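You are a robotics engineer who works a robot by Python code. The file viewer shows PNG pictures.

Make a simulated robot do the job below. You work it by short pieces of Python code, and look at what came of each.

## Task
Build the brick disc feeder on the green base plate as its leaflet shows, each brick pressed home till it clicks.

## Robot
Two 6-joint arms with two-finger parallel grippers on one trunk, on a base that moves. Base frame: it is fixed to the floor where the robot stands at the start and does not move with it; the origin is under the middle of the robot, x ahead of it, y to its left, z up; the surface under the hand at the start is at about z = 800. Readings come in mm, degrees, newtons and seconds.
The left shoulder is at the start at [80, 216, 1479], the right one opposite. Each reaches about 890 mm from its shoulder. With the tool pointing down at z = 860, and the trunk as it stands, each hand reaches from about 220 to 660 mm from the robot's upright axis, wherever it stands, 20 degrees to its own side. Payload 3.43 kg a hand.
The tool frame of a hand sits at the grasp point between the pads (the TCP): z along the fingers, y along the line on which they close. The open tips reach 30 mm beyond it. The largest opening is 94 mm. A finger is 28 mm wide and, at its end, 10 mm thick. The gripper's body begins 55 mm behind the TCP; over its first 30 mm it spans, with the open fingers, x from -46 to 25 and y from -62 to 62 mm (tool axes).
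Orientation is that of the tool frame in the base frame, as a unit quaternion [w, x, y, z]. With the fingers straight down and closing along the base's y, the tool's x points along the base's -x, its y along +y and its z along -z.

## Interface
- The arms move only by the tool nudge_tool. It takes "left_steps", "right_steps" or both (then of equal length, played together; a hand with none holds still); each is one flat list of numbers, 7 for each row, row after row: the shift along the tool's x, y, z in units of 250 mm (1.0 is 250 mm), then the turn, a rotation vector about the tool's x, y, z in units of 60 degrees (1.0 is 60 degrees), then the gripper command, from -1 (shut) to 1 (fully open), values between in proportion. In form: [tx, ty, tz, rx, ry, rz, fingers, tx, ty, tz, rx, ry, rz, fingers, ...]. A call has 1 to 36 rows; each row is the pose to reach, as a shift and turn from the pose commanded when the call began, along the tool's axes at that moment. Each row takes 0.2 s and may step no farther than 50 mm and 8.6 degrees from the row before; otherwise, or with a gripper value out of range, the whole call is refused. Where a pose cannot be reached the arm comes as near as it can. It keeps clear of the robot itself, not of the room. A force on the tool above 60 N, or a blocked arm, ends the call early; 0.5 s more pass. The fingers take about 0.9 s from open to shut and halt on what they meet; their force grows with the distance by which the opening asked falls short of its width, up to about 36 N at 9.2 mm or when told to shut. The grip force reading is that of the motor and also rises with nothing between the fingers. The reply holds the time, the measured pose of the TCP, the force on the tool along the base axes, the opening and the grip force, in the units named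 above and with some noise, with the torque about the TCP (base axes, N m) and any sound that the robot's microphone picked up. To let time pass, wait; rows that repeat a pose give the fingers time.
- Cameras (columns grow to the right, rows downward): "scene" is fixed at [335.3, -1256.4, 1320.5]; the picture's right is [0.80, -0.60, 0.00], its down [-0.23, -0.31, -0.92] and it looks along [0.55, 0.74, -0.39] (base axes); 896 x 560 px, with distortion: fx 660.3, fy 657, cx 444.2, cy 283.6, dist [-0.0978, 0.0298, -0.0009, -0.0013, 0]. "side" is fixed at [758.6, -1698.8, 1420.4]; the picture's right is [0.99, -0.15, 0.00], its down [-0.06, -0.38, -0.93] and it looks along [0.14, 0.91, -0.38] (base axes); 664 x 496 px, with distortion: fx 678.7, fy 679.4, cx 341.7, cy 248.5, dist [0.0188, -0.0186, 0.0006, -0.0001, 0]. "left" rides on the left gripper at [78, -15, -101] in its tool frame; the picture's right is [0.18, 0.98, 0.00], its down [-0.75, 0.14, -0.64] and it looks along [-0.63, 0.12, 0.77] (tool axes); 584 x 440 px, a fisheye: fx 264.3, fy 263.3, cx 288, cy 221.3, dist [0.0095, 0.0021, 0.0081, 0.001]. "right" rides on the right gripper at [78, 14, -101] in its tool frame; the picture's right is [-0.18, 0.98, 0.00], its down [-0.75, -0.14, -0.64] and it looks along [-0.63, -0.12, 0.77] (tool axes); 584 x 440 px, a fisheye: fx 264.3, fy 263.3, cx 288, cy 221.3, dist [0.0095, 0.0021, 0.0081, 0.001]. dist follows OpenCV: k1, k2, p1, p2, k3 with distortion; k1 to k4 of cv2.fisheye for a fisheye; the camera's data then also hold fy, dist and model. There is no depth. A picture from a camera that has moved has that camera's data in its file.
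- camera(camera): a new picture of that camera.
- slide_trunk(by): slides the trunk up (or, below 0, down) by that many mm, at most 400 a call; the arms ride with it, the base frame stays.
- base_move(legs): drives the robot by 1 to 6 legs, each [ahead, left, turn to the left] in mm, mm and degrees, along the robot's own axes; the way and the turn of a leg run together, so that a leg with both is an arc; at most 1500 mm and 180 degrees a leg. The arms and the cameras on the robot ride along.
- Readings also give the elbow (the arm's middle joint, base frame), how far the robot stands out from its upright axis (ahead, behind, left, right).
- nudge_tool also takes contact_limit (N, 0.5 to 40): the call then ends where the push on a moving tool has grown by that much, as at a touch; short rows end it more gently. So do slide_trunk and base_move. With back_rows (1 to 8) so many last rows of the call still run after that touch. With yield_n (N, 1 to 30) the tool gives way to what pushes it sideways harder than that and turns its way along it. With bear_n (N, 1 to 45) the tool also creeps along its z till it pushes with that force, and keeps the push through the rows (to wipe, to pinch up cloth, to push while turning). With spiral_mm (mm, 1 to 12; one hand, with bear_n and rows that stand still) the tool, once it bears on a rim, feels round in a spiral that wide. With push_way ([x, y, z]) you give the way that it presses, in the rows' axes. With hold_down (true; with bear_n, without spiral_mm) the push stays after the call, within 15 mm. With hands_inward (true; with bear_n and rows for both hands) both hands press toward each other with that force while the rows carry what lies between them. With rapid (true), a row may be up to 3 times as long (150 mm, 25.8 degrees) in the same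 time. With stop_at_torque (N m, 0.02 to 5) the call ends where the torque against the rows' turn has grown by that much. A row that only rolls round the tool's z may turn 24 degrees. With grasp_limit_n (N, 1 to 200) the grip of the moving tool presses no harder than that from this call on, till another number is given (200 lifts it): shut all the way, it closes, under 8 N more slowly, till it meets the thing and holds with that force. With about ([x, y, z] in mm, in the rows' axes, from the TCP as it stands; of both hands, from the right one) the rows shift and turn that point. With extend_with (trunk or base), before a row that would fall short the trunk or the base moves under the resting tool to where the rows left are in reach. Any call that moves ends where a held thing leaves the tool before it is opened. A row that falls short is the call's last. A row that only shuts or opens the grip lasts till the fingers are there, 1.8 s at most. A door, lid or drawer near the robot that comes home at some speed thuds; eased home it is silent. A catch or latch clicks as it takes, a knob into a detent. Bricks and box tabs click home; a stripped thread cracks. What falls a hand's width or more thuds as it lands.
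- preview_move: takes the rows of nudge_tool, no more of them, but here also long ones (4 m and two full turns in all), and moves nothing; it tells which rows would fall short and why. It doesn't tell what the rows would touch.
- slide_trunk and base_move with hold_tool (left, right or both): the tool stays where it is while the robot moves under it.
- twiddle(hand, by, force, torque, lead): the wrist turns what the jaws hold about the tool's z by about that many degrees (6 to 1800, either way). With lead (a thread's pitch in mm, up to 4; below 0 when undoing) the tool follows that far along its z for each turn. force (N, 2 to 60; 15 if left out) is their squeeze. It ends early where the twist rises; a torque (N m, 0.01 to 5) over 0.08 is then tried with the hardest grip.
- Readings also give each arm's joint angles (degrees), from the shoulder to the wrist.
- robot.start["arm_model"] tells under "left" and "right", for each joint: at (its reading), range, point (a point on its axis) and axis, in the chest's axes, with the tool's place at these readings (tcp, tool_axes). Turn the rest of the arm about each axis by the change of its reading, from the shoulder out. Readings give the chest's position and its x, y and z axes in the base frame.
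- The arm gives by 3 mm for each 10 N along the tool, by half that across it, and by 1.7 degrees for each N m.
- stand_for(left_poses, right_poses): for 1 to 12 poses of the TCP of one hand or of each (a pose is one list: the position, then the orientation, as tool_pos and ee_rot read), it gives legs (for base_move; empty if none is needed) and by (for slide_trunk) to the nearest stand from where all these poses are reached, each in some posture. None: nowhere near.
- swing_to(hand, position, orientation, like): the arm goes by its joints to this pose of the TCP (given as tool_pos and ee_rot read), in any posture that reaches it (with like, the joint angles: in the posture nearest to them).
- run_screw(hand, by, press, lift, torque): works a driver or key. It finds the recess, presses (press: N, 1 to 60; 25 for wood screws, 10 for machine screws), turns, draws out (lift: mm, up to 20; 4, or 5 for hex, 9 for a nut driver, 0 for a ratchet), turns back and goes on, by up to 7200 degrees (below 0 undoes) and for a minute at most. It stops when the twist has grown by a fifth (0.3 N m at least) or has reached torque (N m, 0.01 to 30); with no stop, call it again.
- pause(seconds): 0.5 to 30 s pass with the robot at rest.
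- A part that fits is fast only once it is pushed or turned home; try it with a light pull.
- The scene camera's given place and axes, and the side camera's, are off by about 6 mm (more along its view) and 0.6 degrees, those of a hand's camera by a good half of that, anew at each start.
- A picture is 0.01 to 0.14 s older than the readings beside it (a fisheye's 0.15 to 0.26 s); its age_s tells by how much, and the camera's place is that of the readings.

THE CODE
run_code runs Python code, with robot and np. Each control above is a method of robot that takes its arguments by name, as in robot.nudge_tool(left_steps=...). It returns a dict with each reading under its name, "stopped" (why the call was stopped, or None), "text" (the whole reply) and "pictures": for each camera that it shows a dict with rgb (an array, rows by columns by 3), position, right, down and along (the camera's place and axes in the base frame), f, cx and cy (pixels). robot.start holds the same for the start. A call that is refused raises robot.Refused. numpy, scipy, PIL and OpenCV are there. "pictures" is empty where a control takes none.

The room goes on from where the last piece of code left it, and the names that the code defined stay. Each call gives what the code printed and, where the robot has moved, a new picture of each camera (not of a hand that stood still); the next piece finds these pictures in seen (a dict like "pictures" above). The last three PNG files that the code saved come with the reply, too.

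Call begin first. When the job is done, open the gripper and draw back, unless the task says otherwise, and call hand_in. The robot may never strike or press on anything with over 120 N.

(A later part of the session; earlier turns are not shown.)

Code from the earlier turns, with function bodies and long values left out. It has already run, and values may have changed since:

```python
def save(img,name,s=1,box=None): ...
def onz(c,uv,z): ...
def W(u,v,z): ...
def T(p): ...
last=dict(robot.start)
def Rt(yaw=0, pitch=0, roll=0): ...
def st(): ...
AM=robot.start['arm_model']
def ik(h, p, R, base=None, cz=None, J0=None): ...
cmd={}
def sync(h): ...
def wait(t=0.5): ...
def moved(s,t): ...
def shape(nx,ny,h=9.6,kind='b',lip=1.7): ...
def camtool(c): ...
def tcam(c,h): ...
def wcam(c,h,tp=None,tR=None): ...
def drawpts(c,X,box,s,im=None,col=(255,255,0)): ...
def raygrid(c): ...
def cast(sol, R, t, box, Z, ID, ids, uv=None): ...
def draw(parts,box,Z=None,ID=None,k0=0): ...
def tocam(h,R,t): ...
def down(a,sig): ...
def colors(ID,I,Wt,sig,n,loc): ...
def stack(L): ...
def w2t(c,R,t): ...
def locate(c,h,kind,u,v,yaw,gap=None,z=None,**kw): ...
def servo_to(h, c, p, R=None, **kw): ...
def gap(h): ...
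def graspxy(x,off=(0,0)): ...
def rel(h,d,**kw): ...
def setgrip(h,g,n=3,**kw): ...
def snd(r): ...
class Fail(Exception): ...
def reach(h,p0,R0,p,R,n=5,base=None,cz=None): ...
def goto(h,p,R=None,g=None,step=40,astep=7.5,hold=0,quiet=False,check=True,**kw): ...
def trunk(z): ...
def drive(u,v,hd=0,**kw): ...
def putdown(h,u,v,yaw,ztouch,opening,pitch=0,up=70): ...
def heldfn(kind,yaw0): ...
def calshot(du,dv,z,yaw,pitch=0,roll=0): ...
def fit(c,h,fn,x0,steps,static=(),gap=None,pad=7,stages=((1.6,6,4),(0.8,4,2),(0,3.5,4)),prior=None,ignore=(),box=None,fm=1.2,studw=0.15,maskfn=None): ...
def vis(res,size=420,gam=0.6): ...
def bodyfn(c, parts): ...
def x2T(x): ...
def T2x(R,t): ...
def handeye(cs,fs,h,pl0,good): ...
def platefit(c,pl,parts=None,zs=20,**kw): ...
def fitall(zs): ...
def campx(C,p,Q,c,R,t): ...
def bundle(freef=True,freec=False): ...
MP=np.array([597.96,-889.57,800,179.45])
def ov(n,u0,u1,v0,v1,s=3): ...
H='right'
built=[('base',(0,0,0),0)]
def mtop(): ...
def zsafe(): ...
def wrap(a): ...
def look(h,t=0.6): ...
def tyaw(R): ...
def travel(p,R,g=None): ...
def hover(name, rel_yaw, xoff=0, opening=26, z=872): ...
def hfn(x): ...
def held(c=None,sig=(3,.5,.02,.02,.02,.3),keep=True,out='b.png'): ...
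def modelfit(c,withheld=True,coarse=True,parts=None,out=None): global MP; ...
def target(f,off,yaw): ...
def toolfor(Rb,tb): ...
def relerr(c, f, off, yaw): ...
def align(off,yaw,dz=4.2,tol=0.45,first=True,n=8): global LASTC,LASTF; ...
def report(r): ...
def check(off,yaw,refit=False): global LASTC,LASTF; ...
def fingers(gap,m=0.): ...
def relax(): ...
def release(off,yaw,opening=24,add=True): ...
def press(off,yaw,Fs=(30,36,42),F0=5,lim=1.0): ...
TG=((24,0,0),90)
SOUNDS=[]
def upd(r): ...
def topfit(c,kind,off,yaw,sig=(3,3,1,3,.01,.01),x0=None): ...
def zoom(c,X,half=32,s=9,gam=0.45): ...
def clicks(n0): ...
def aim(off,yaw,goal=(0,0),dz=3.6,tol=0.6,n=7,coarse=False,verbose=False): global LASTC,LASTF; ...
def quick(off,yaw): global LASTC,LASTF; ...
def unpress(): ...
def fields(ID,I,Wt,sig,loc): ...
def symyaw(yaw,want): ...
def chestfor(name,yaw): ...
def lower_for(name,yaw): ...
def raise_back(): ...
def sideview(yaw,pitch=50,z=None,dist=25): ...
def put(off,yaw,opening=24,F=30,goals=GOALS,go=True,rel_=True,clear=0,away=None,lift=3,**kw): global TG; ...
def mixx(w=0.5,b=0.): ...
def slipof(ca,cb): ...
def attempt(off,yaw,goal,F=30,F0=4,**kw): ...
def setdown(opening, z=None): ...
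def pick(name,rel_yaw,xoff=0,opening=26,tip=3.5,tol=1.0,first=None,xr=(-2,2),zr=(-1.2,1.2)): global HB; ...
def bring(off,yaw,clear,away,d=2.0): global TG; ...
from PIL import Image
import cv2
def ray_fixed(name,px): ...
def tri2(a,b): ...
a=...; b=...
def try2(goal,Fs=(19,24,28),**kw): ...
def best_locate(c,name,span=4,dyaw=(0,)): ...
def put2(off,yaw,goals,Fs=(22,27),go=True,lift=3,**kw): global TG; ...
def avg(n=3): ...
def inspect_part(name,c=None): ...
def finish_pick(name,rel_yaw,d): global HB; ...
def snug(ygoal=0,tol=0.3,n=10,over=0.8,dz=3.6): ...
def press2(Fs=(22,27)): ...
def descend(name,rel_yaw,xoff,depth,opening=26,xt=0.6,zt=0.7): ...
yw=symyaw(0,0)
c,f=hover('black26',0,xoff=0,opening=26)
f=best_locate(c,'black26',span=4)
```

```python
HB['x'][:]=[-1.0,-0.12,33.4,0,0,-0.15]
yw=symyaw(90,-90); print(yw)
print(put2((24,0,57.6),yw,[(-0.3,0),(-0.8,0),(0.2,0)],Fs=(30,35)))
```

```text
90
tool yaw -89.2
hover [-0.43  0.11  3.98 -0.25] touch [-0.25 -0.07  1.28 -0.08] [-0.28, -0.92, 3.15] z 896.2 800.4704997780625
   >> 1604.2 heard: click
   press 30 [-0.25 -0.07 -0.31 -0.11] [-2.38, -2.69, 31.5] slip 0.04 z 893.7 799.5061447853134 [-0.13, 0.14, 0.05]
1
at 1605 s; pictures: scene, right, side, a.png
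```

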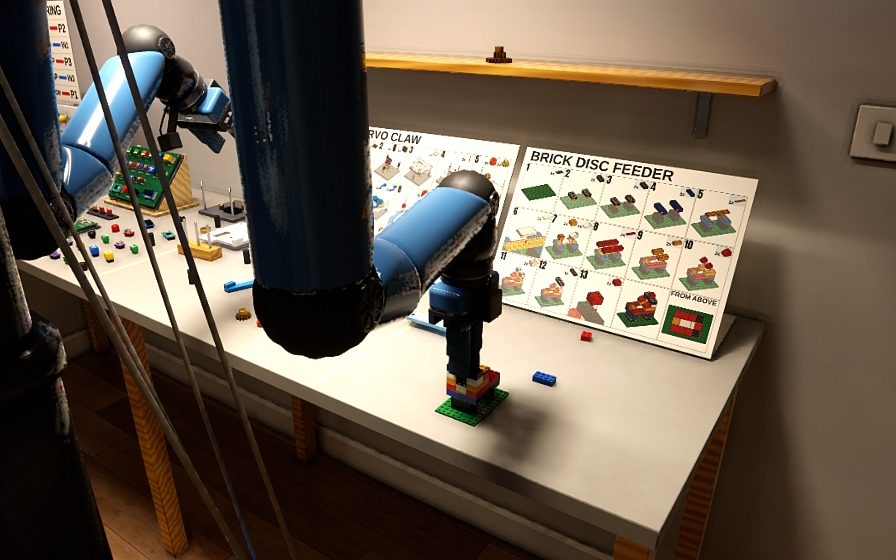

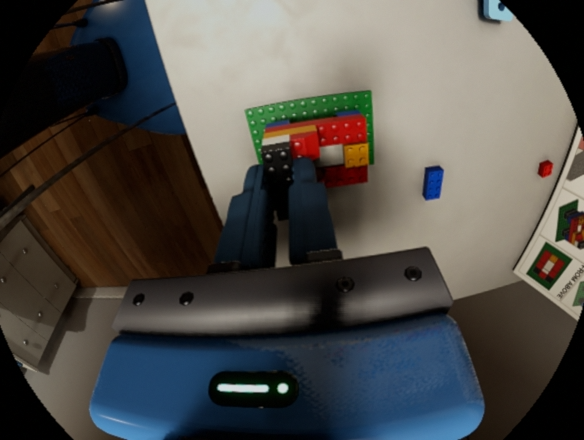

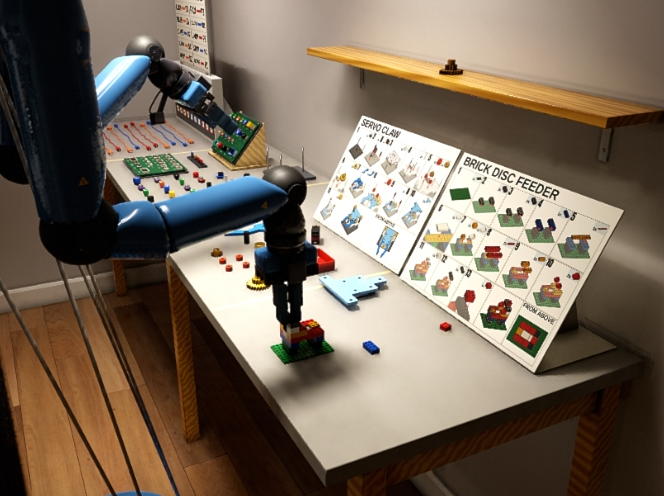

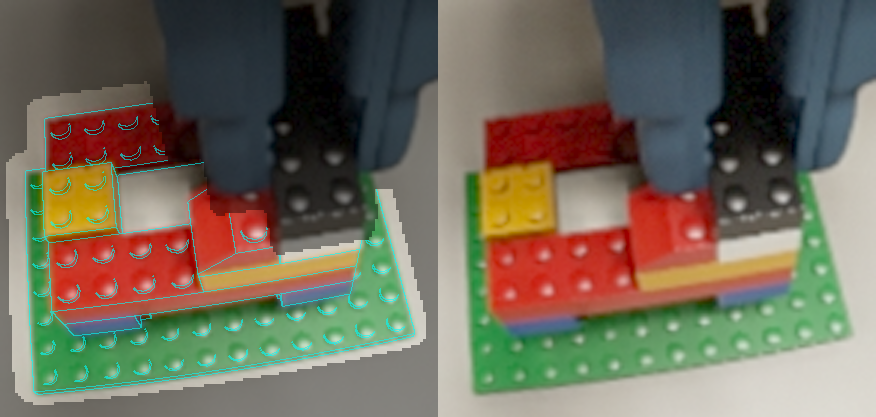

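```python
c,f=release(*TG,opening=24)
print(chestfor('r22',8)); lower_for('r22',8)
c,f=hover('r22',0,xoff=2,opening=26); f=best_locate(c,'r22',span=4); save(vis(f,400,.5),'a.png'); st()
```

```text
relaxed [-0.26, -0.39, 2.59]
model [ 595.5  -888.7   800.49  181.56    0.01    0.01] rms 11.6
1340
chest 1340
hover r22 [ 865.83 -941.37   12.84] moved [ 1.83 -2.37  4.84] rms 9.1 [149.  12.   7.]
[ 865.83 -941.37   12.91] 8.8
[ 865.84 -941.38   12.89] 8.9
[ 865.83 -941.37   12.87] 9.0
[ 865.83 -941.37   12.83] 9.0
[ 865.82 -941.36   12.79] 9.1
base uv [ 187.08 -736.91] hd -0.6 chest z 1339.9 out [729.0, 402.0, 395.0, 364.0]
left [ 615.12 -399.97  985.7 ] ypr [  9.97 -44.73   0.4 ] gap 70.6 gf 0.0 F [0.2, 0.0, -0.1] J [26.9, -15.5, 0.0, 139.8, 11.1, -80.8, -13.3]
right [ 868.17 -938.04  869.  ] ypr [7.83 0.11 0.03] gap 44.3 gf 0.0 F [0.4, -0.6, -0.1] J [-2.3, 45.3, 0.0, 44.5, 0.0, -89.9, -6.4]
at 1620 s; pictures: scene, right, left, side, c.png, a.png
```

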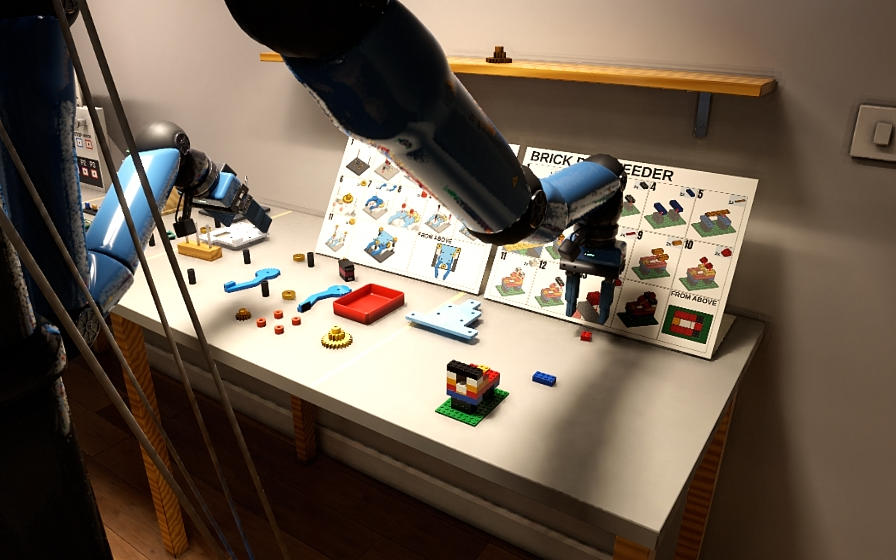

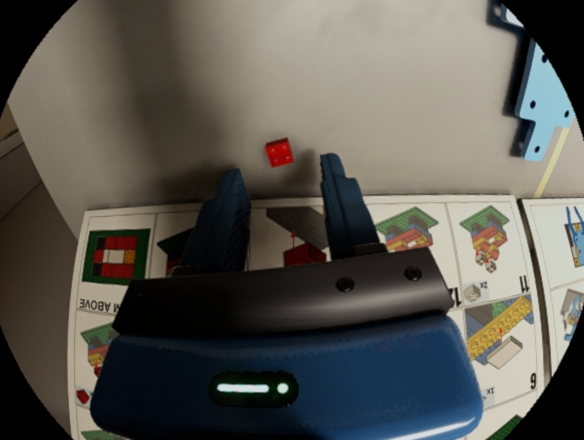

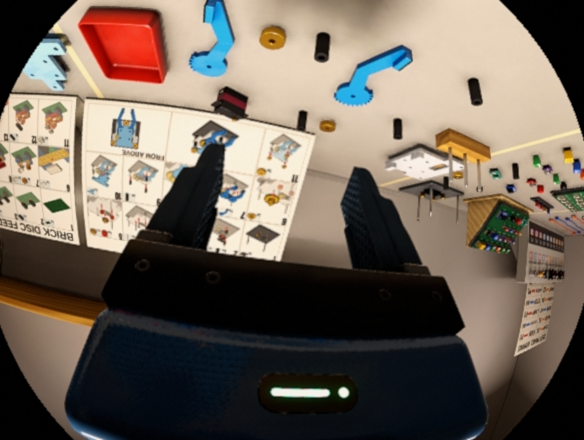

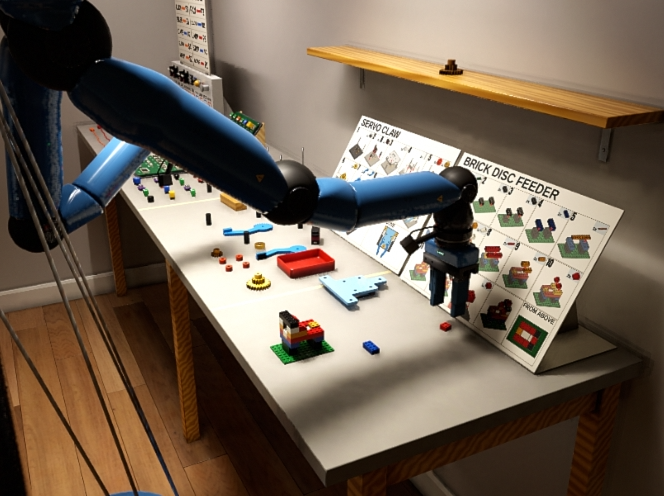

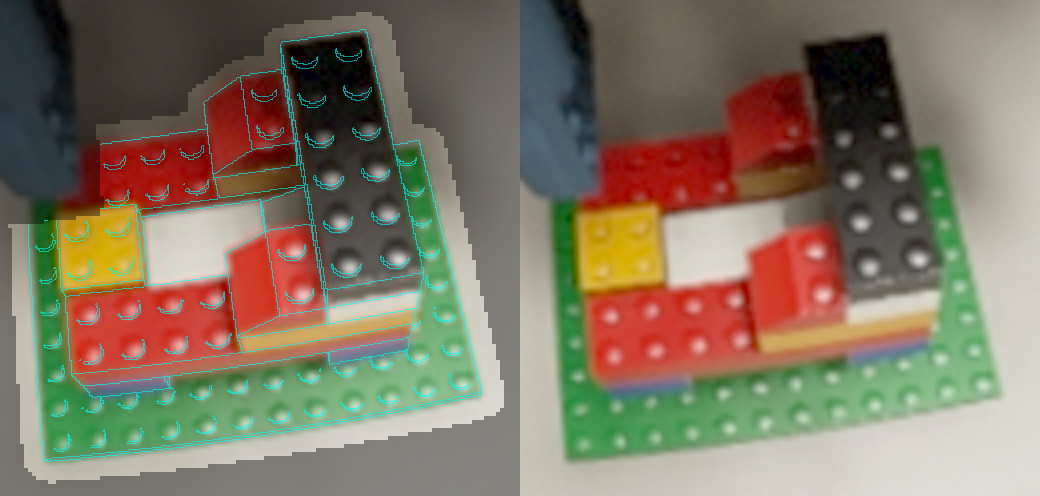

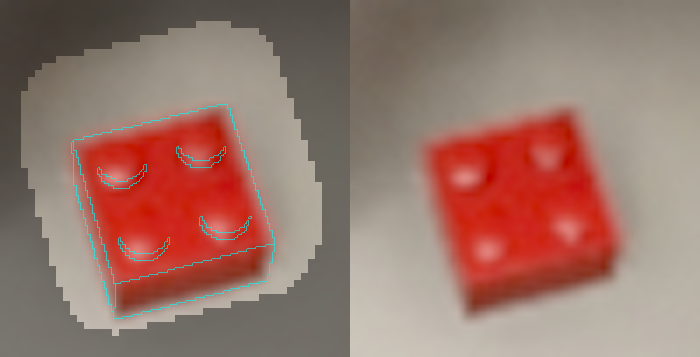

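```python
e=[T(np.array(onz(wcam(c,H),np.array([px],float),800)).reshape(-1)[:3]) for px in [(150,204),(300,198),(450,195)]]; print(e)
assert min(k[0] for k in e)>895
g=pick('r22',0,xoff=1,opening=26,tip=2.8,first=(c,f),xr=(-1.5,1.5),zr=(-0.7,0.8)); print(HB)
```

```text
[array([  907.2 , -1058.05,   800.  ]), array([ 908.25, -927.36,  800.  ]), array([ 907.32, -793.3 ,  800.  ])]
aligned 1 [-0.68 -0.88  0.3 ] rms 5.5
before closing [ 0.36 -1.55 35.05] dyaw 0.3 rms 6.6
before closing [ 0.13  0.44 31.6 ] dyaw -1.0 rms 6.1
before closing [ 1.37  0.17 33.35] dyaw 0.2 rms 5.9
gap 14.2 35.6 [0.3, -0.1, -0.5]
held [ 1.74  0.08 33.35 -0.    0.    0.33] sd [0.04 0.47 0.02] rms 7.0 gap 14.2
{'name': 'r22', 'kind': '22', 'ry': 0, 'x': array([ 1.74,  0.08, 33.35, -0.  ,  0.  ,  0.33]), 'pre': array([ 1.37,  0.17, 33.35])}
at 1629 s; pictures: scene, right, side, b.png
```

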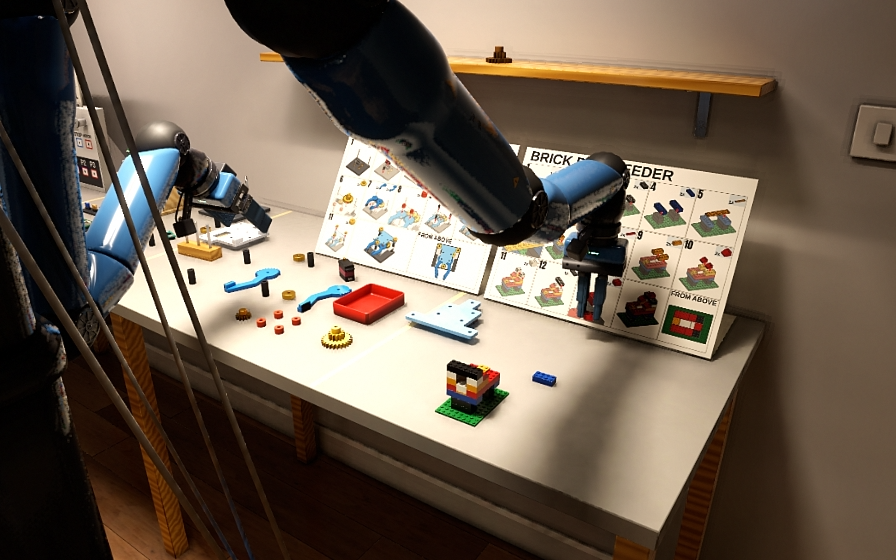

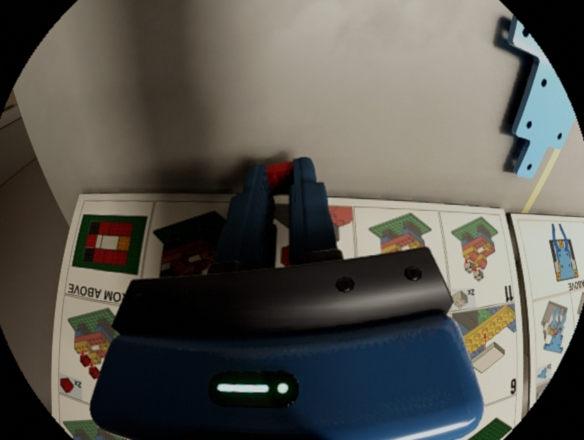

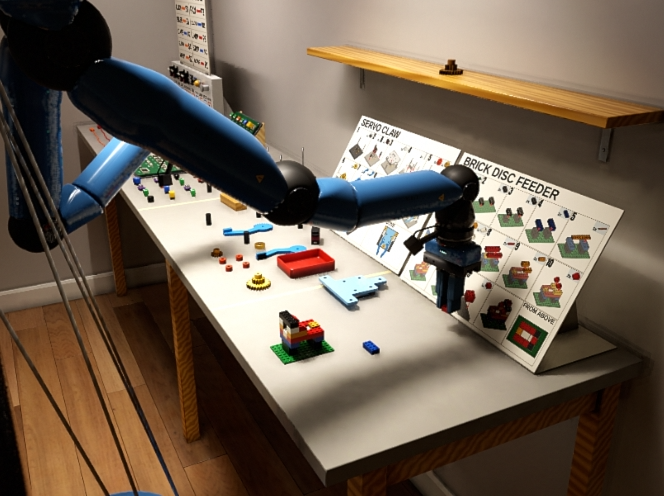

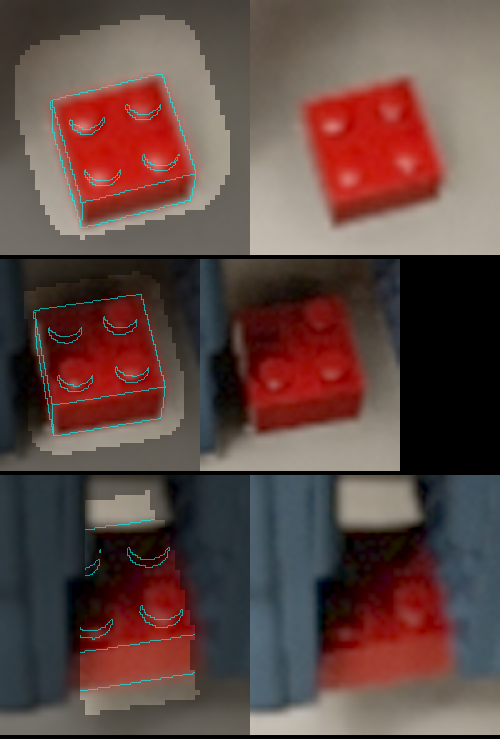

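```python
travel(W(760,-920,zsafe()),Rt(-20)); print(AM[H]['range'])
for cz in (1488,1510,1530): print(cz,[ik(H,W(571,-888,z),Rt(-89),None,cz,J0=[0,0,0,90,0,-90,90])[:2] for z in (903,935)])
trunk(1510); st()
```

```text
Traceback (most recent call last):
  File "code131", line 1, in <module>
    travel(W(760,-920,zsafe()),Rt(-20)); print(AM[H]['range'])
    ~~~~~~^^^^^^^^^^^^^^^^^^^^^^^^^^^^^
  File "code52", line 21, in travel
    goto(H,e,R,g=g)
    ~~~~^^^^^^^^^^^
  File "code27", line 14, in goto
    if not ok: raise Fail(f'unreachable {h} {T(p)} {info}')
               ^^^^^^^^^^^^^^^^^^^^^^^^^^^^^^^^^^^^^^^^^^^^
Fail: unreachable right [ 760.  -920.   924.1] (5, array([  -4.8 ,   25.8 ,    0.  ,   88.92,    0.  , -114.72,   23.94]), 0.0)
at 1630 s; pictures: scene, right, side
```

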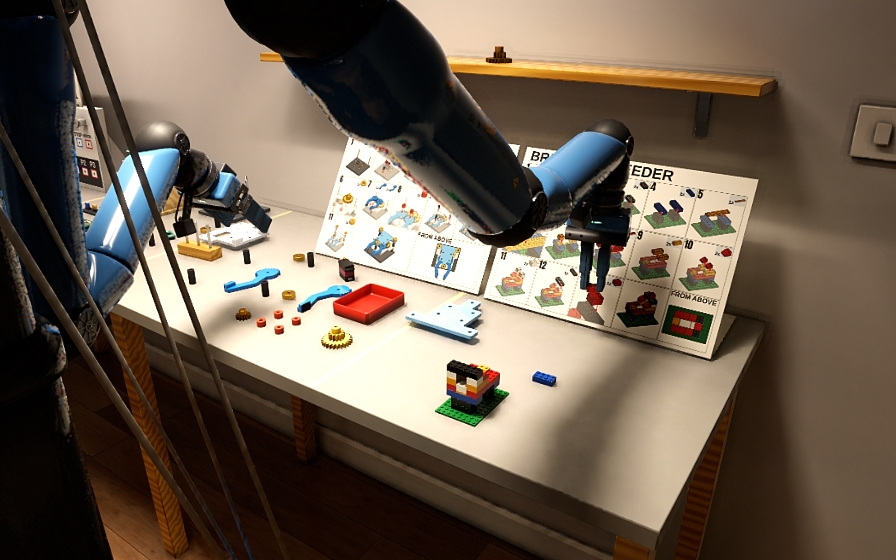

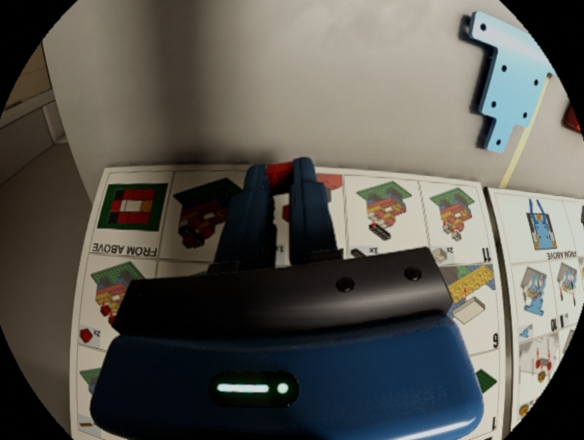

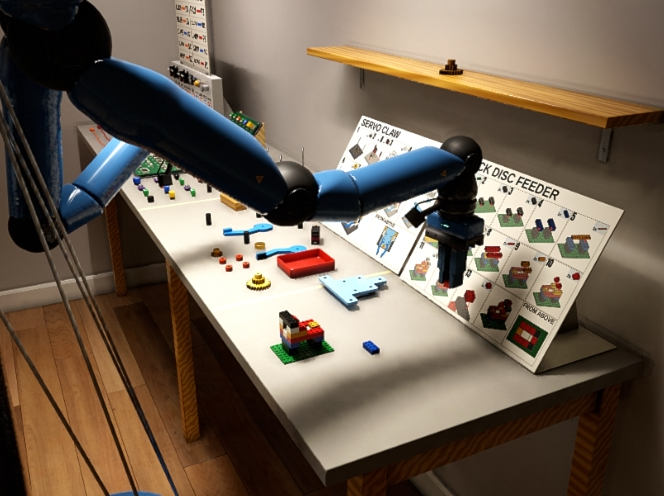

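```python
goto(H,W(790,-930,875),Rt(-20)); print(AM[H]['range'])
for cz in (1488,1510,1530): print(cz,[ik(H,W(571,-888,z),Rt(-89),None,cz,J0=[0,0,0,90,0,-90,90])[:2] for z in (903,935)])
trunk(1510); st()
```

```text
[[-107.0, 107.0], [-66.0, 124.0], [0.0, 0.0], [2.0, 147.0], [-164.0, 164.0], [-115.0, 115.0], [-172.0, 172.0]]
1488 [(array([-13.08,  -7.01,   0.  , 100.78,   0.01, -93.78, 101.23]), 0.0), (array([-13.08,  -7.01,   0.  , 106.52,   0.01, -99.52, 101.23]), 0.0)]
1510 [(array([-13.08,  -6.71,   0.  ,  96.54,   0.01, -89.83, 101.23]), 0.0), (array([-13.08,  -7.06,   0.  , 102.63,   0.01, -95.57, 101.23]), 0.0)]
1530 [(array([-13.08,  -6.24,   0.  ,  92.44,   0.01, -86.21, 101.23]), 0.0), (array([-13.08,  -6.9 ,   0.  ,  98.89,   0.01, -91.99, 101.23]), 0.0)]
base uv [ 187.08 -736.91] hd -0.6 chest z 1508.3 out [652.0, 402.0, 395.0, 364.0]
left [ 615.06 -400.79 1151.8 ] ypr [  9.97 -44.73   0.4 ] gap 70.6 gf 0.0 F [-1.0, 1.1, 0.0] J [26.8, -15.5, 0.0, 139.9, 11.1, -80.9, -13.2]
right [ 790.66 -925.57 1041.2 ] ypr [-19.9    0.11  -0.  ] gap 14.2 gf 35.9 F [-1.3, -0.1, -0.1] J [-3.8, 28.9, 0.0, 74.5, 0.0, -103.5, 22.9]
at 1636 s; pictures: scene, right, left, side
```

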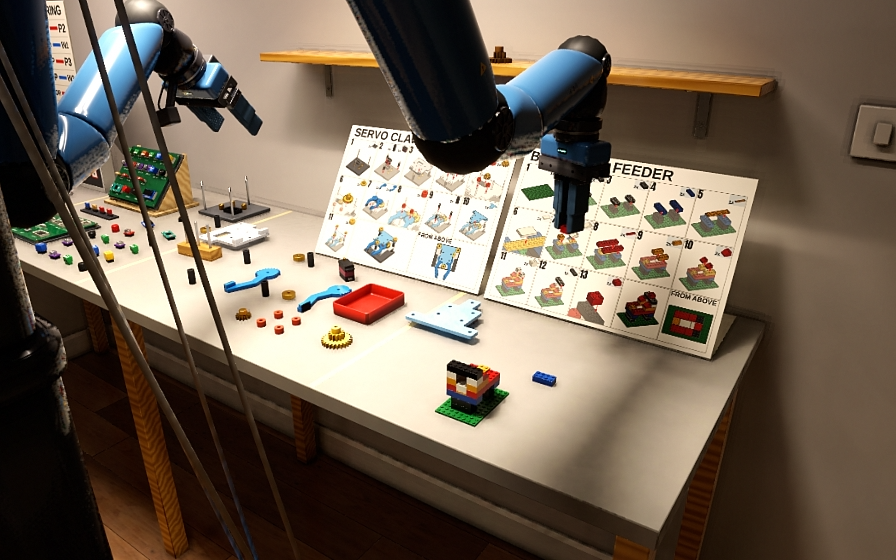

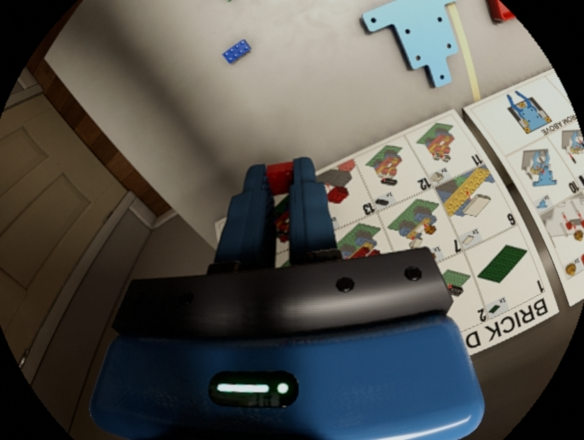

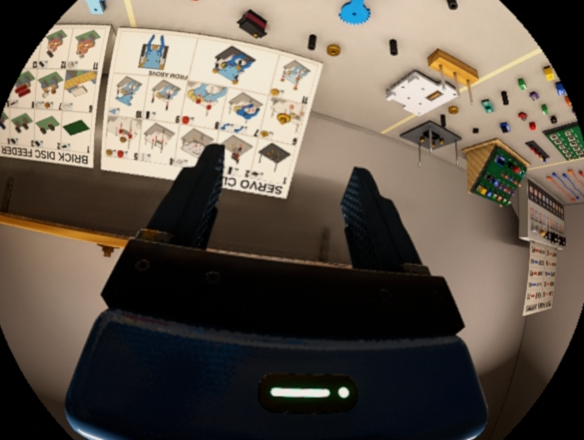

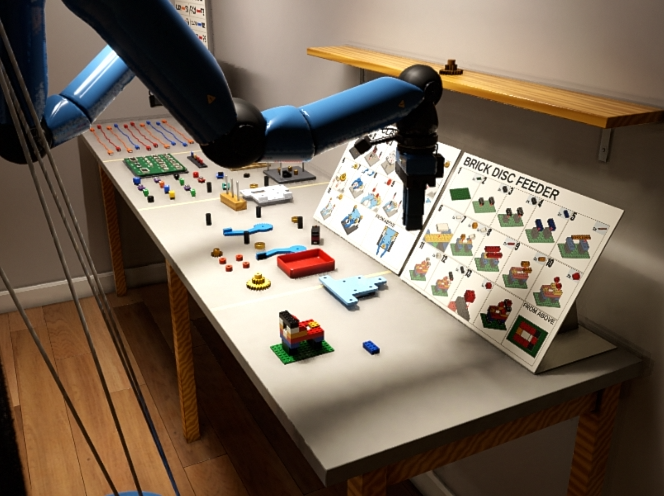

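```python
goto(H,W(700,-900,zsafe()+8),Rt(-89)); g=held(avg(),out='b.png',keep=False)
HB['x'][:]=[(g['x'][0]+1.74+1.37)/3+0.15,-0.12,33.1,0,0,-0.15]
yw=symyaw(0,-90); print(yw,HB)
print(put2((24,0,67.2),yw,[(-0.35,0),(-0.8,0),(0.1,0)],Fs=(21,26)))
```

```text
held [ 1.77  0.2  33.36 -0.    0.    0.24] sd [0.04 0.47 0.02] rms 12.8 gap 14.2
90 {'name': 'r22', 'kind': '22', 'ry': 0, 'x': array([ 1.78, -0.12, 33.1 ,  0.  ,  0.  , -0.15]), 'pre': array([ 1.37,  0.17, 33.35])}
tool yaw -88.6
hover [-0.57  0.11  4.33  0.21] touch [-0.41  0.16  2.55  0.11] [-0.18, -0.41, 4.38] z 905.4 799.3687432547241
   press 21 [-0.41  0.2   2.36  0.15] [-2.03, -3.1, 20.22] slip -0.01 z 905.2 799.2936757007535 [0.0, 0.11, 0.0]
   press 26 [-0.35  0.29  2.32  0.15] [-2.14, -3.56, 24.93] slip 0.07 z 905.2 799.5415617467723 [-0.06, 0.11, -0.01]
relaxed [0.63, 0.08, 2.82]
hover [-1.07  0.    4.38 -0.21] touch [-1.03 -0.03  2.34 -0.25] [-0.76, -0.49, 3.57] z 906.5 800.2110508237745
   press 21 [-0.94  0.03  2.35 -0.09] [-1.81, -2.88, 20.3] slip 0.02 z 906.5 800.1572555789621 [-0.03, 0.05, -0.02]
   press 26 [-0.92  0.04  2.34 -0.08] [-2.57, -3.93, 27.55] slip 0.04 z 906.4 800.0114773525531 [-0.08, 0.16, 0.03]
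relaxed [0.12, 0.22, 2.3]
hover [ 0.01 -0.06  2.29 -0.16] touch [-0.03 -0.16  1.97 -0.23] [-0.23, -0.13, 4.28] z 906.7 800.1825028307586
   >> 1695.0 heard: click
   press 21 [-0.17 -0.07  0.64 -0.11] [-1.48, -1.12, 21.9] slip 0.07 z 905.5 800.2665226247402 [-0.03, 0.03, -0.01]
1
at 1696 s; pictures: scene, right, side, b.png, a.png
```

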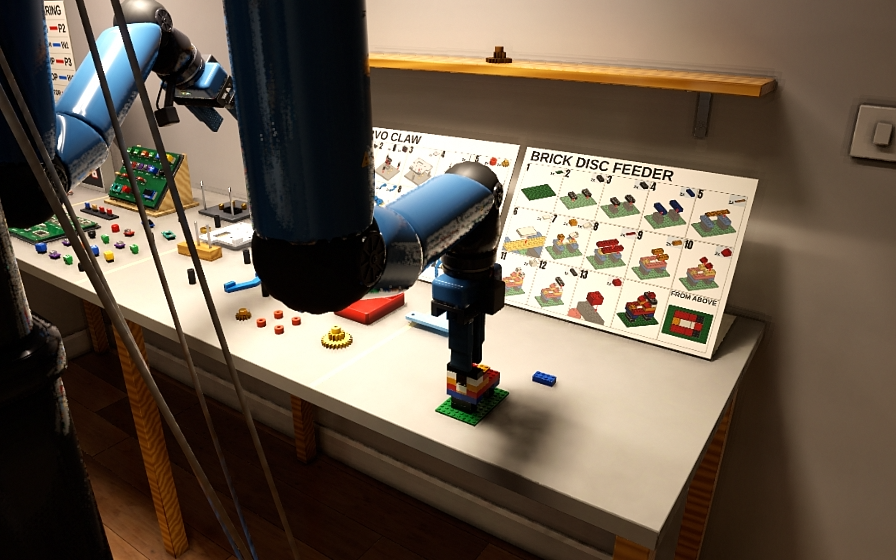

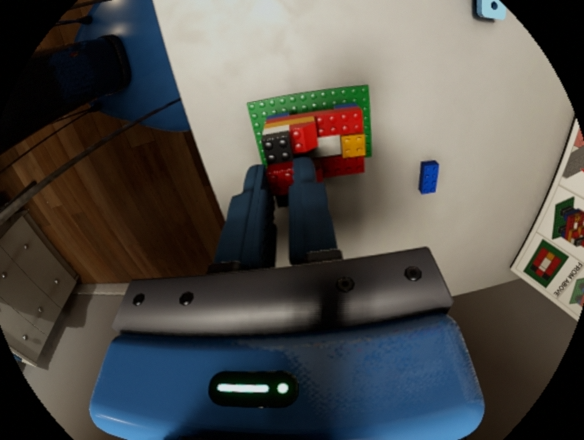

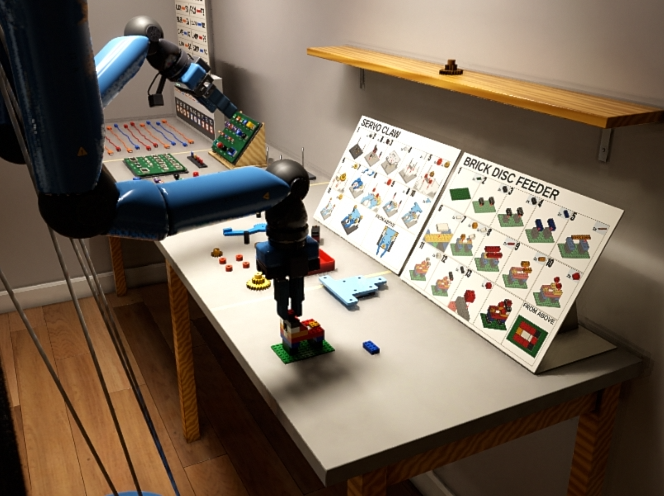

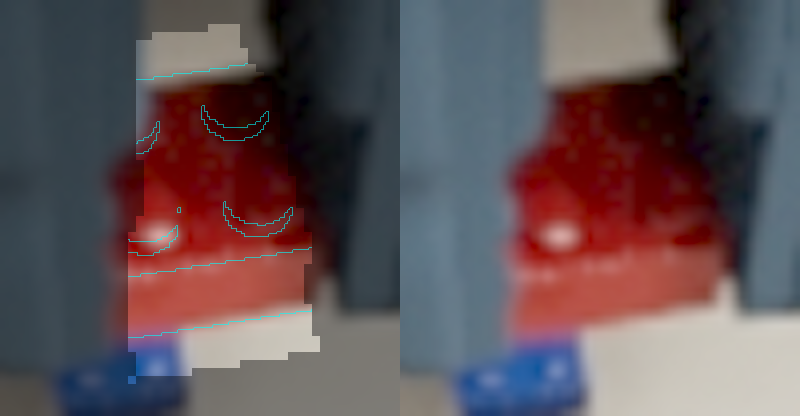

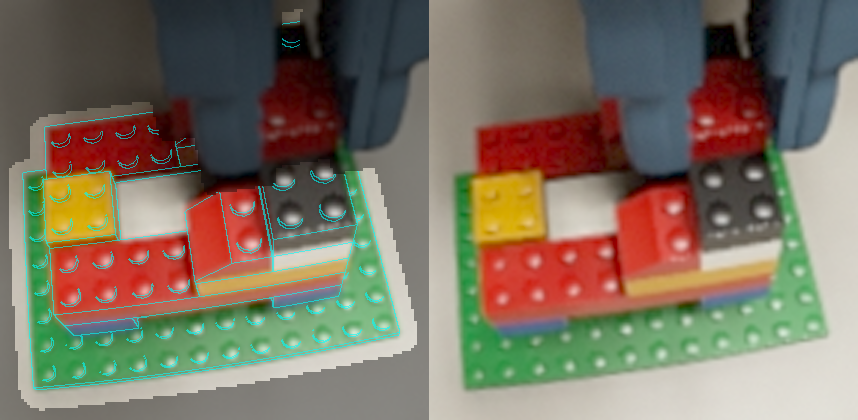

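```python
c,f=release(*TG,opening=26); print(mtop(),zsafe())
for yaw in (-90,0,90):
    R=Rt(yaw,50); zc=800+mtop()-8; ctr=W(MP[0],MP[1],zc); p=ctr-R[:,0]*55-R[:,2]*55; print(yaw,T(p),'tips',T(p+R[:,2]*30),'cam',T(p+R@np.array([78,14,-101])))
```

```text
relaxed [-0.43, -0.49, 2.87]
model [ 596.71 -887.71  800.13  181.64    0.02    0.01] rms 10.6
81.7 933.7
-90 [ 596.71 -880.93  951.19] tips [ 596.71 -903.91  931.9 ] cam [ 610.71 -753.42  956.36]
0 [ 589.93 -887.71  951.19] tips [ 612.91 -887.71  931.9 ] cam [ 462.42 -873.71  956.36]
90 [ 596.71 -894.48  951.19] tips [ 596.71 -871.5   931.9 ] cam [  582.71 -1021.99   956.36]
at 1702 s; pictures: scene, right, side, c.png
```

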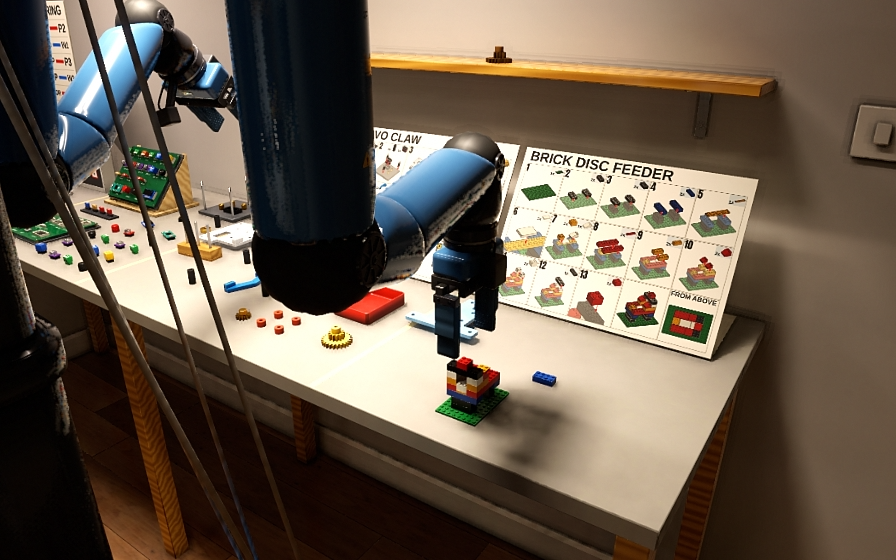

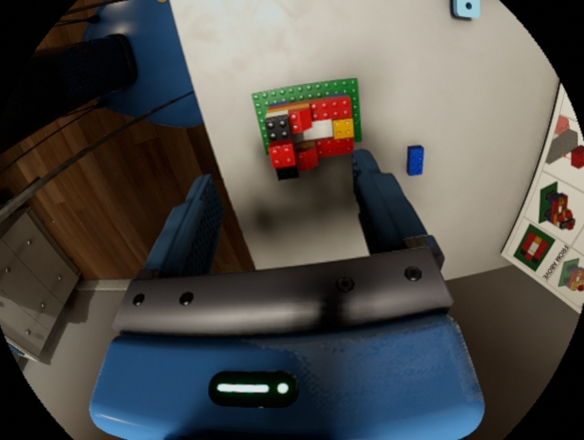

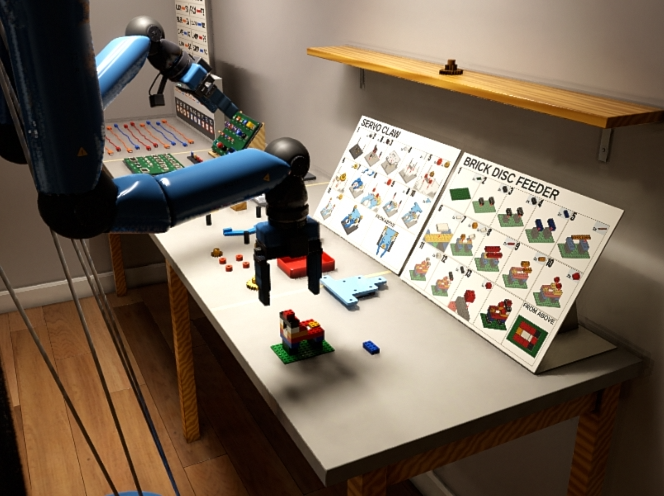

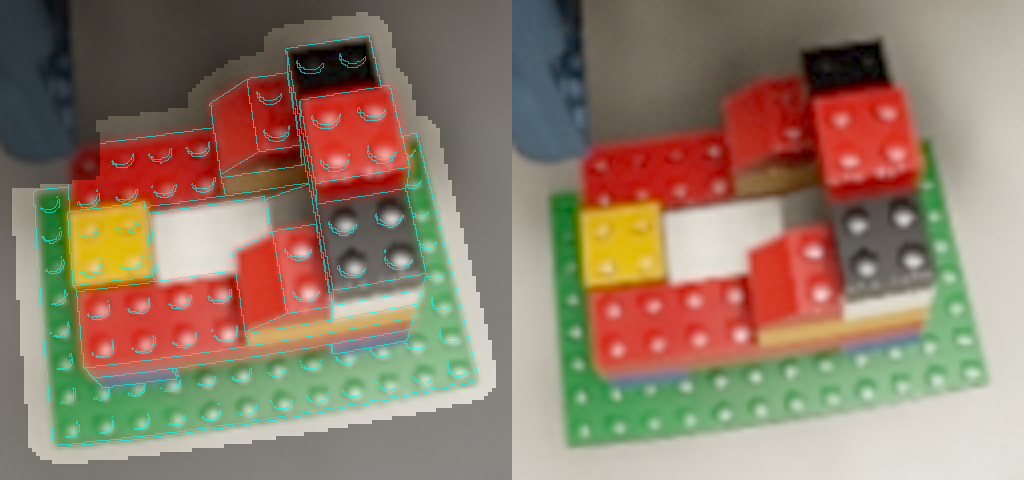

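```python
FIN={}
for yaw in (-90,0,80):
    try:
        c=sideview(yaw,45,dist=15); FIN[yaw]=c
    except Fail as e:
        print(yaw,e); 
        q=cmd[H][0].copy(); q[2]=max(q[2],zsafe()); goto(H,q,Rt(tyaw(cmd[H][1]),0))
for (yaw,c),nm in zip(FIN.items(),'abc'):
    f=modelfit(c,withheld=False); print(yaw,f['x'],f['rms']); save(vis(f,700,.55),nm+'.png')
print(SOUNDS[-6:])
```

```text
-90 [ 595.85 -888.37  799.92  181.75    0.04    0.04] 15.999624252319336
0 [ 597.11 -889.31  800.12  181.3    -0.      0.03] 12.552831649780273
80 [ 597.77 -887.18  799.33  180.88   -0.01    0.02] 20.512582778930664
[(1402.4, 'heard: click'), (1457.2, 'heard: click'), (1511.9, 'heard: click'), (1563.6, 'heard: click'), (1604.2, 'heard: click'), (1695.0, 'heard: click')]
at 1723 s; pictures: scene, right, side, a.png, b.png, c.png
```

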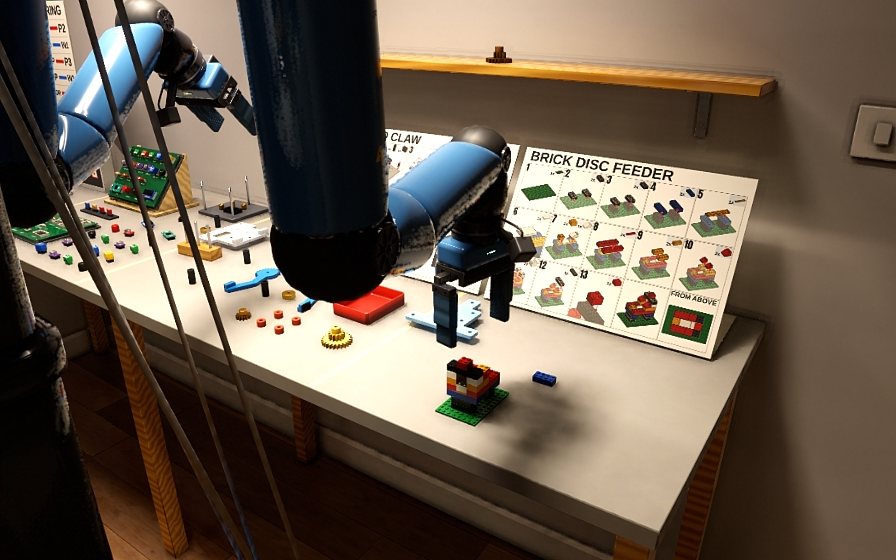

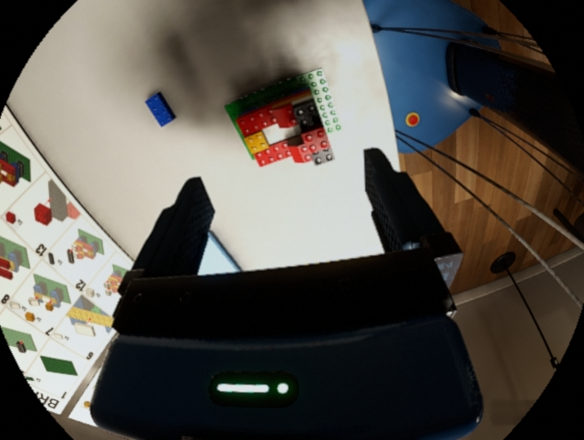

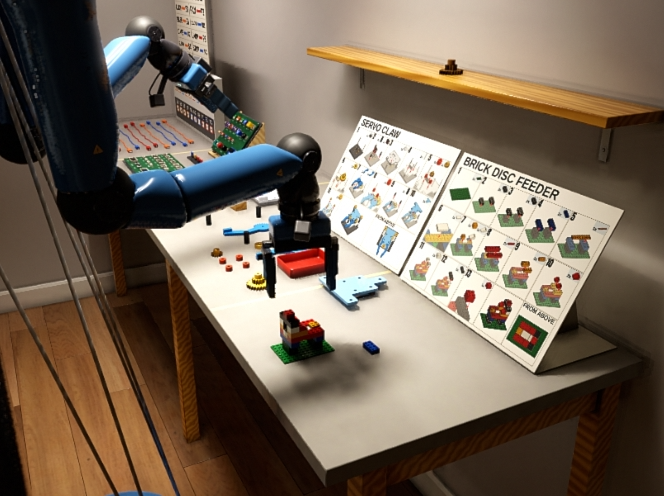

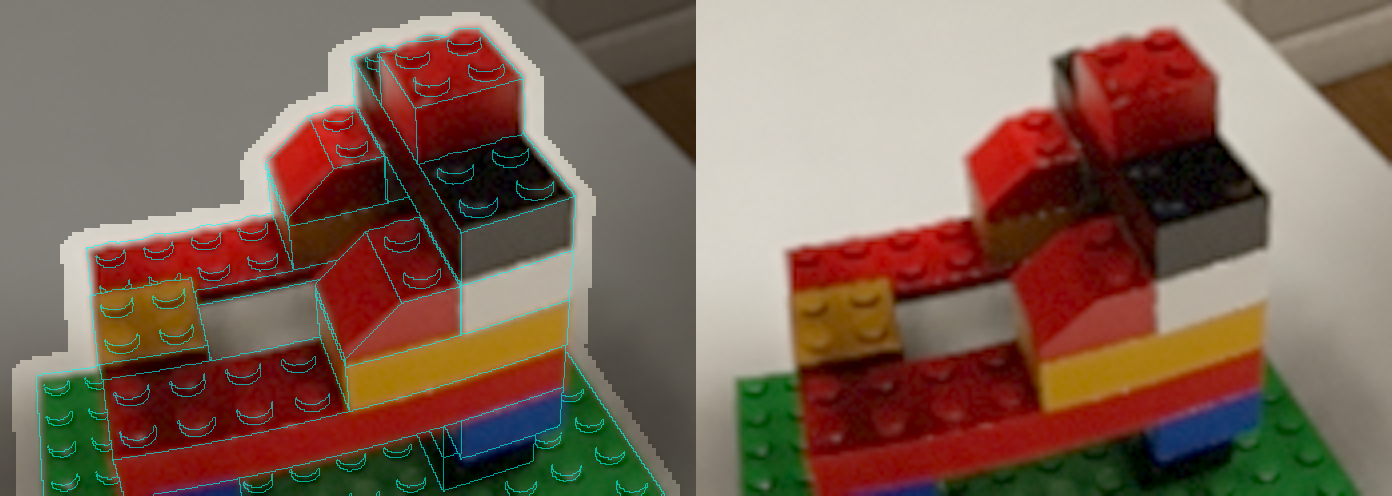

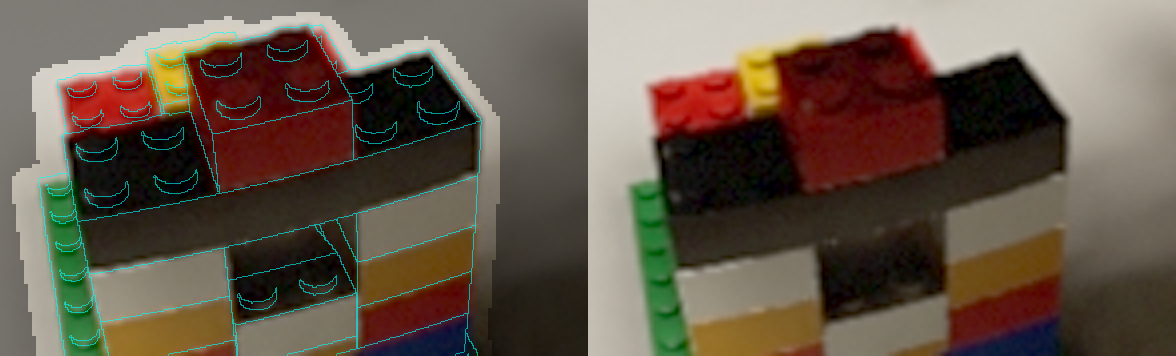

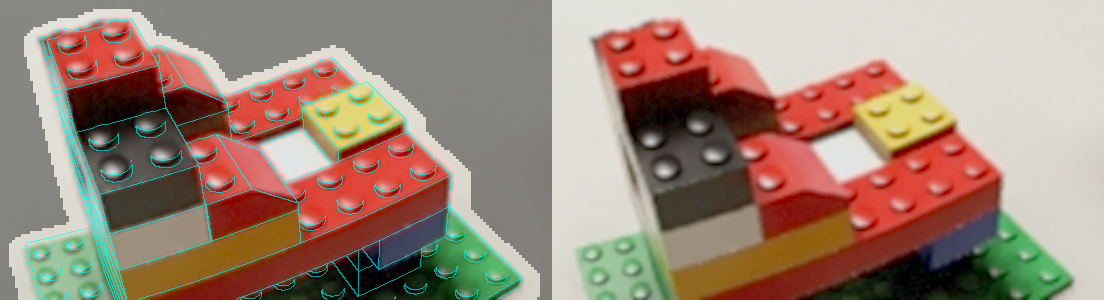

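```python
goto(H,W(600,-888,960),Rt(40,0),g=1)
goto(H,W(590,-1000,1040),Rt(0,30),g=1)
goto(H,W(560,-1040,1130),Rt(-10,45),g=1)
wait(1.0); st(); print(len([s for s in SOUNDS if 'click' in s[1]]), [s for s in SOUNDS if 'click' not in s[1]], len(built)-1)
s0=robot.start['pictures']; 
a=robot.camera(camera='scene')['pictures']['scene']['rgb']; b=robot.camera(camera='side')['pictures']['side']['rgb']
Image.fromarray(np.vstack([cv2.resize(x[110:500,0:800],None,fx=1.6,fy=1.6,interpolation=cv2.INTER_CUBIC) for x in (s0['scene']['rgb'],a)])).save('a.png')
Image.fromarray(np.vstack([cv2.resize(x[100:440,80:640],None,fx=2,fy=2,interpolation=cv2.INTER_CUBIC) for x in (s0['side']['rgb'],b)])).save('b.png')
```

```text
Traceback (most recent call last):
  File "code136", line 3, in <module>
    goto(H,W(560,-1040,1130),Rt(-10,45),g=1)
    ~~~~^^^^^^^^^^^^^^^^^^^^^^^^^^^^^^^^^^^^
  File "code27", line 25, in goto
    if e>10 or a>3: raise Fail(f'goto off {h} {e:.1f} {a:.1f} {snd(r)}')
                    ^^^^^^^^^^^^^^^^^^^^^^^^^^^^^^^^^^^^^^^^^^^^^^^^^^^^
Fail: goto off right 20.9 3.6 []
at 1727 s; pictures: scene, right, side
```

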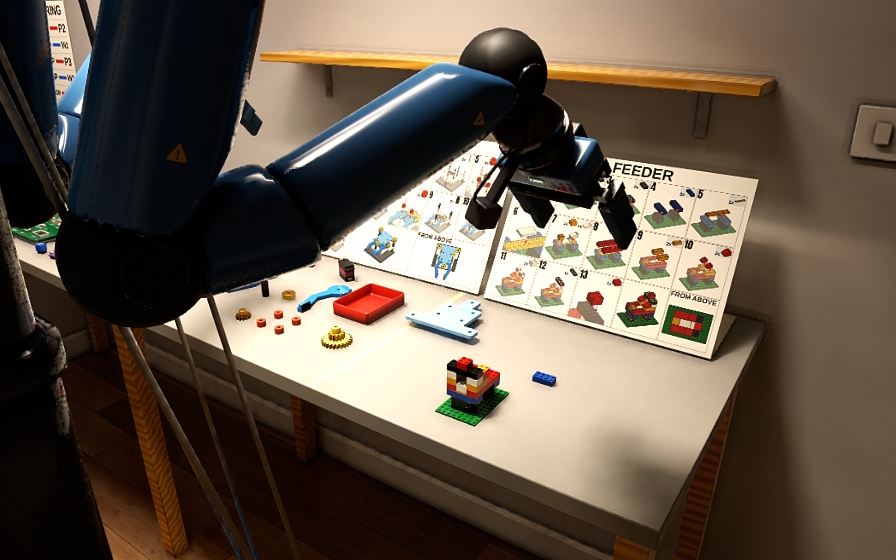

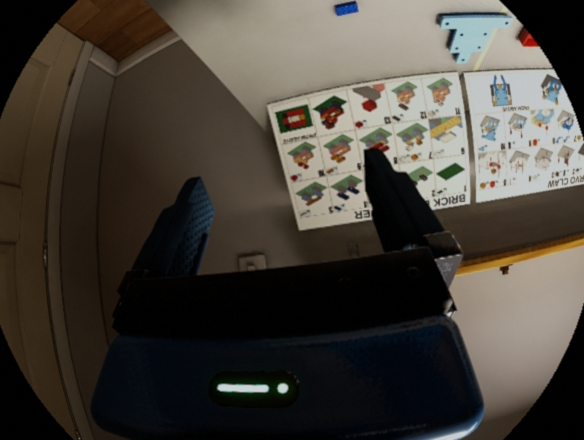

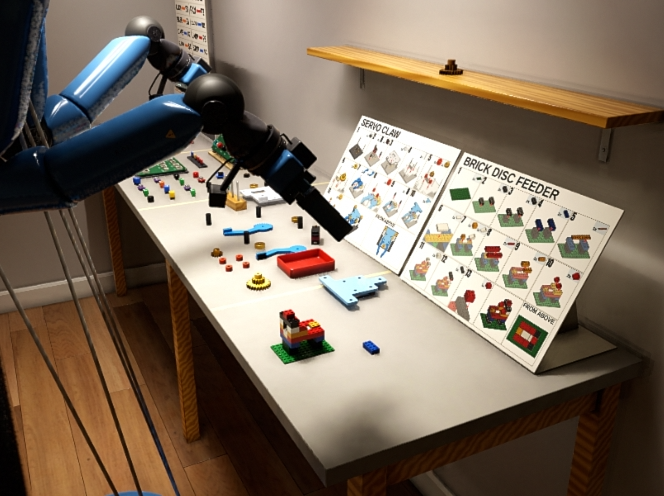

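```python
print(last['text'][:900])
wait(1.0); sync(H); st(); print(len([s for s in SOUNDS if 'click' in s[1]]), [s for s in SOUNDS if 'click' not in s[1]], len(built)-1)
s0=robot.start['pictures']
a=robot.camera(camera='scene')['pictures']['scene']['rgb']; b=robot.camera(camera='side')['pictures']['side']['rgb']
Image.fromarray(np.vstack([cv2.resize(x[110:500,0:800],None,fx=1.5,fy=1.5,interpolation=cv2.INTER_CUBIC) for x in (s0['scene']['rgb'],a)])).save('a.png')
Image.fromarray(np.vstack([cv2.resize(x[100:440,80:640],None,fx=1.8,fy=1.8,interpolation=cv2.INTER_CUBIC) for x in (s0['side']['rgb'],b)])).save('b.png')
```

```text
time_s: 1727.5
left_tool_pos: [710.9, -186.2, 1151.3]
left_ee_rot: [0.368, -0.226, 0.897, 0.094]
left_force: [-0.1, 0.2, -0.7]
left_wrist_torque: [0.0, 0.01, -0.04]
left_finger_gap: 70.6
left_grasp_force: 0.1
left_joint angles: [26.8, -15.5, 0.0, 139.9, 11.1, -80.9, -13.2]
left_elbow: [383.6, -454.0, 1147.8]
right_tool_pos: [862.6, -803.0, 1111.5]
right_ee_rot: [0.356, -0.083, 0.93, 0.03]
right_force: [-1.0, 0.2, -1.0]
right_wrist_torque: [0.02, -0.02, 0.03]
right_finger_gap: 93.9
right_grasp_force: 0.1
right_joint angles: [18.8, -27.0, 0.0, 141.0, 7.8, -72.7, -11.0]
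right_elbow: [421.1, -818.6, 1168.1]
right hand out of reach, approached as far as the arm can: row 3 (row 3: the arm would meet the robot's body; short by 19.0 mm and 3.0 degrees)
right joints allow a turn about the tool's z of: [180.0, -160.0]
trunk travel left (down, up): [-840.0, 0.0]
robot x, y, heading: [409.0, -640.9,
base uv [ 187.17 -736.94] hd -0.6 chest z 1508.6 out [458.0, 402.0, 395.0, 364.0]
left [ 616.04 -400.06 1151.5 ] ypr [  9.91 -44.65   0.19] gap 70.6 gf 0.0 F [0.3, 0.3, -0.5] J [26.8, -15.5, 0.0, 139.9, 11.1, -80.9, -13.2]
right [  566.36 -1033.08  1111.4 ] ypr [ -7.95 -41.87  -0.4 ] gap 93.9 gf 0.1 F [0.4, 0.1, 0.3] J [18.7, -27.0, 0.0, 140.9, 7.7, -72.6, -11.0]
18 [] 20
at 1728 s; pictures: scene, side, a.png, b.png
```

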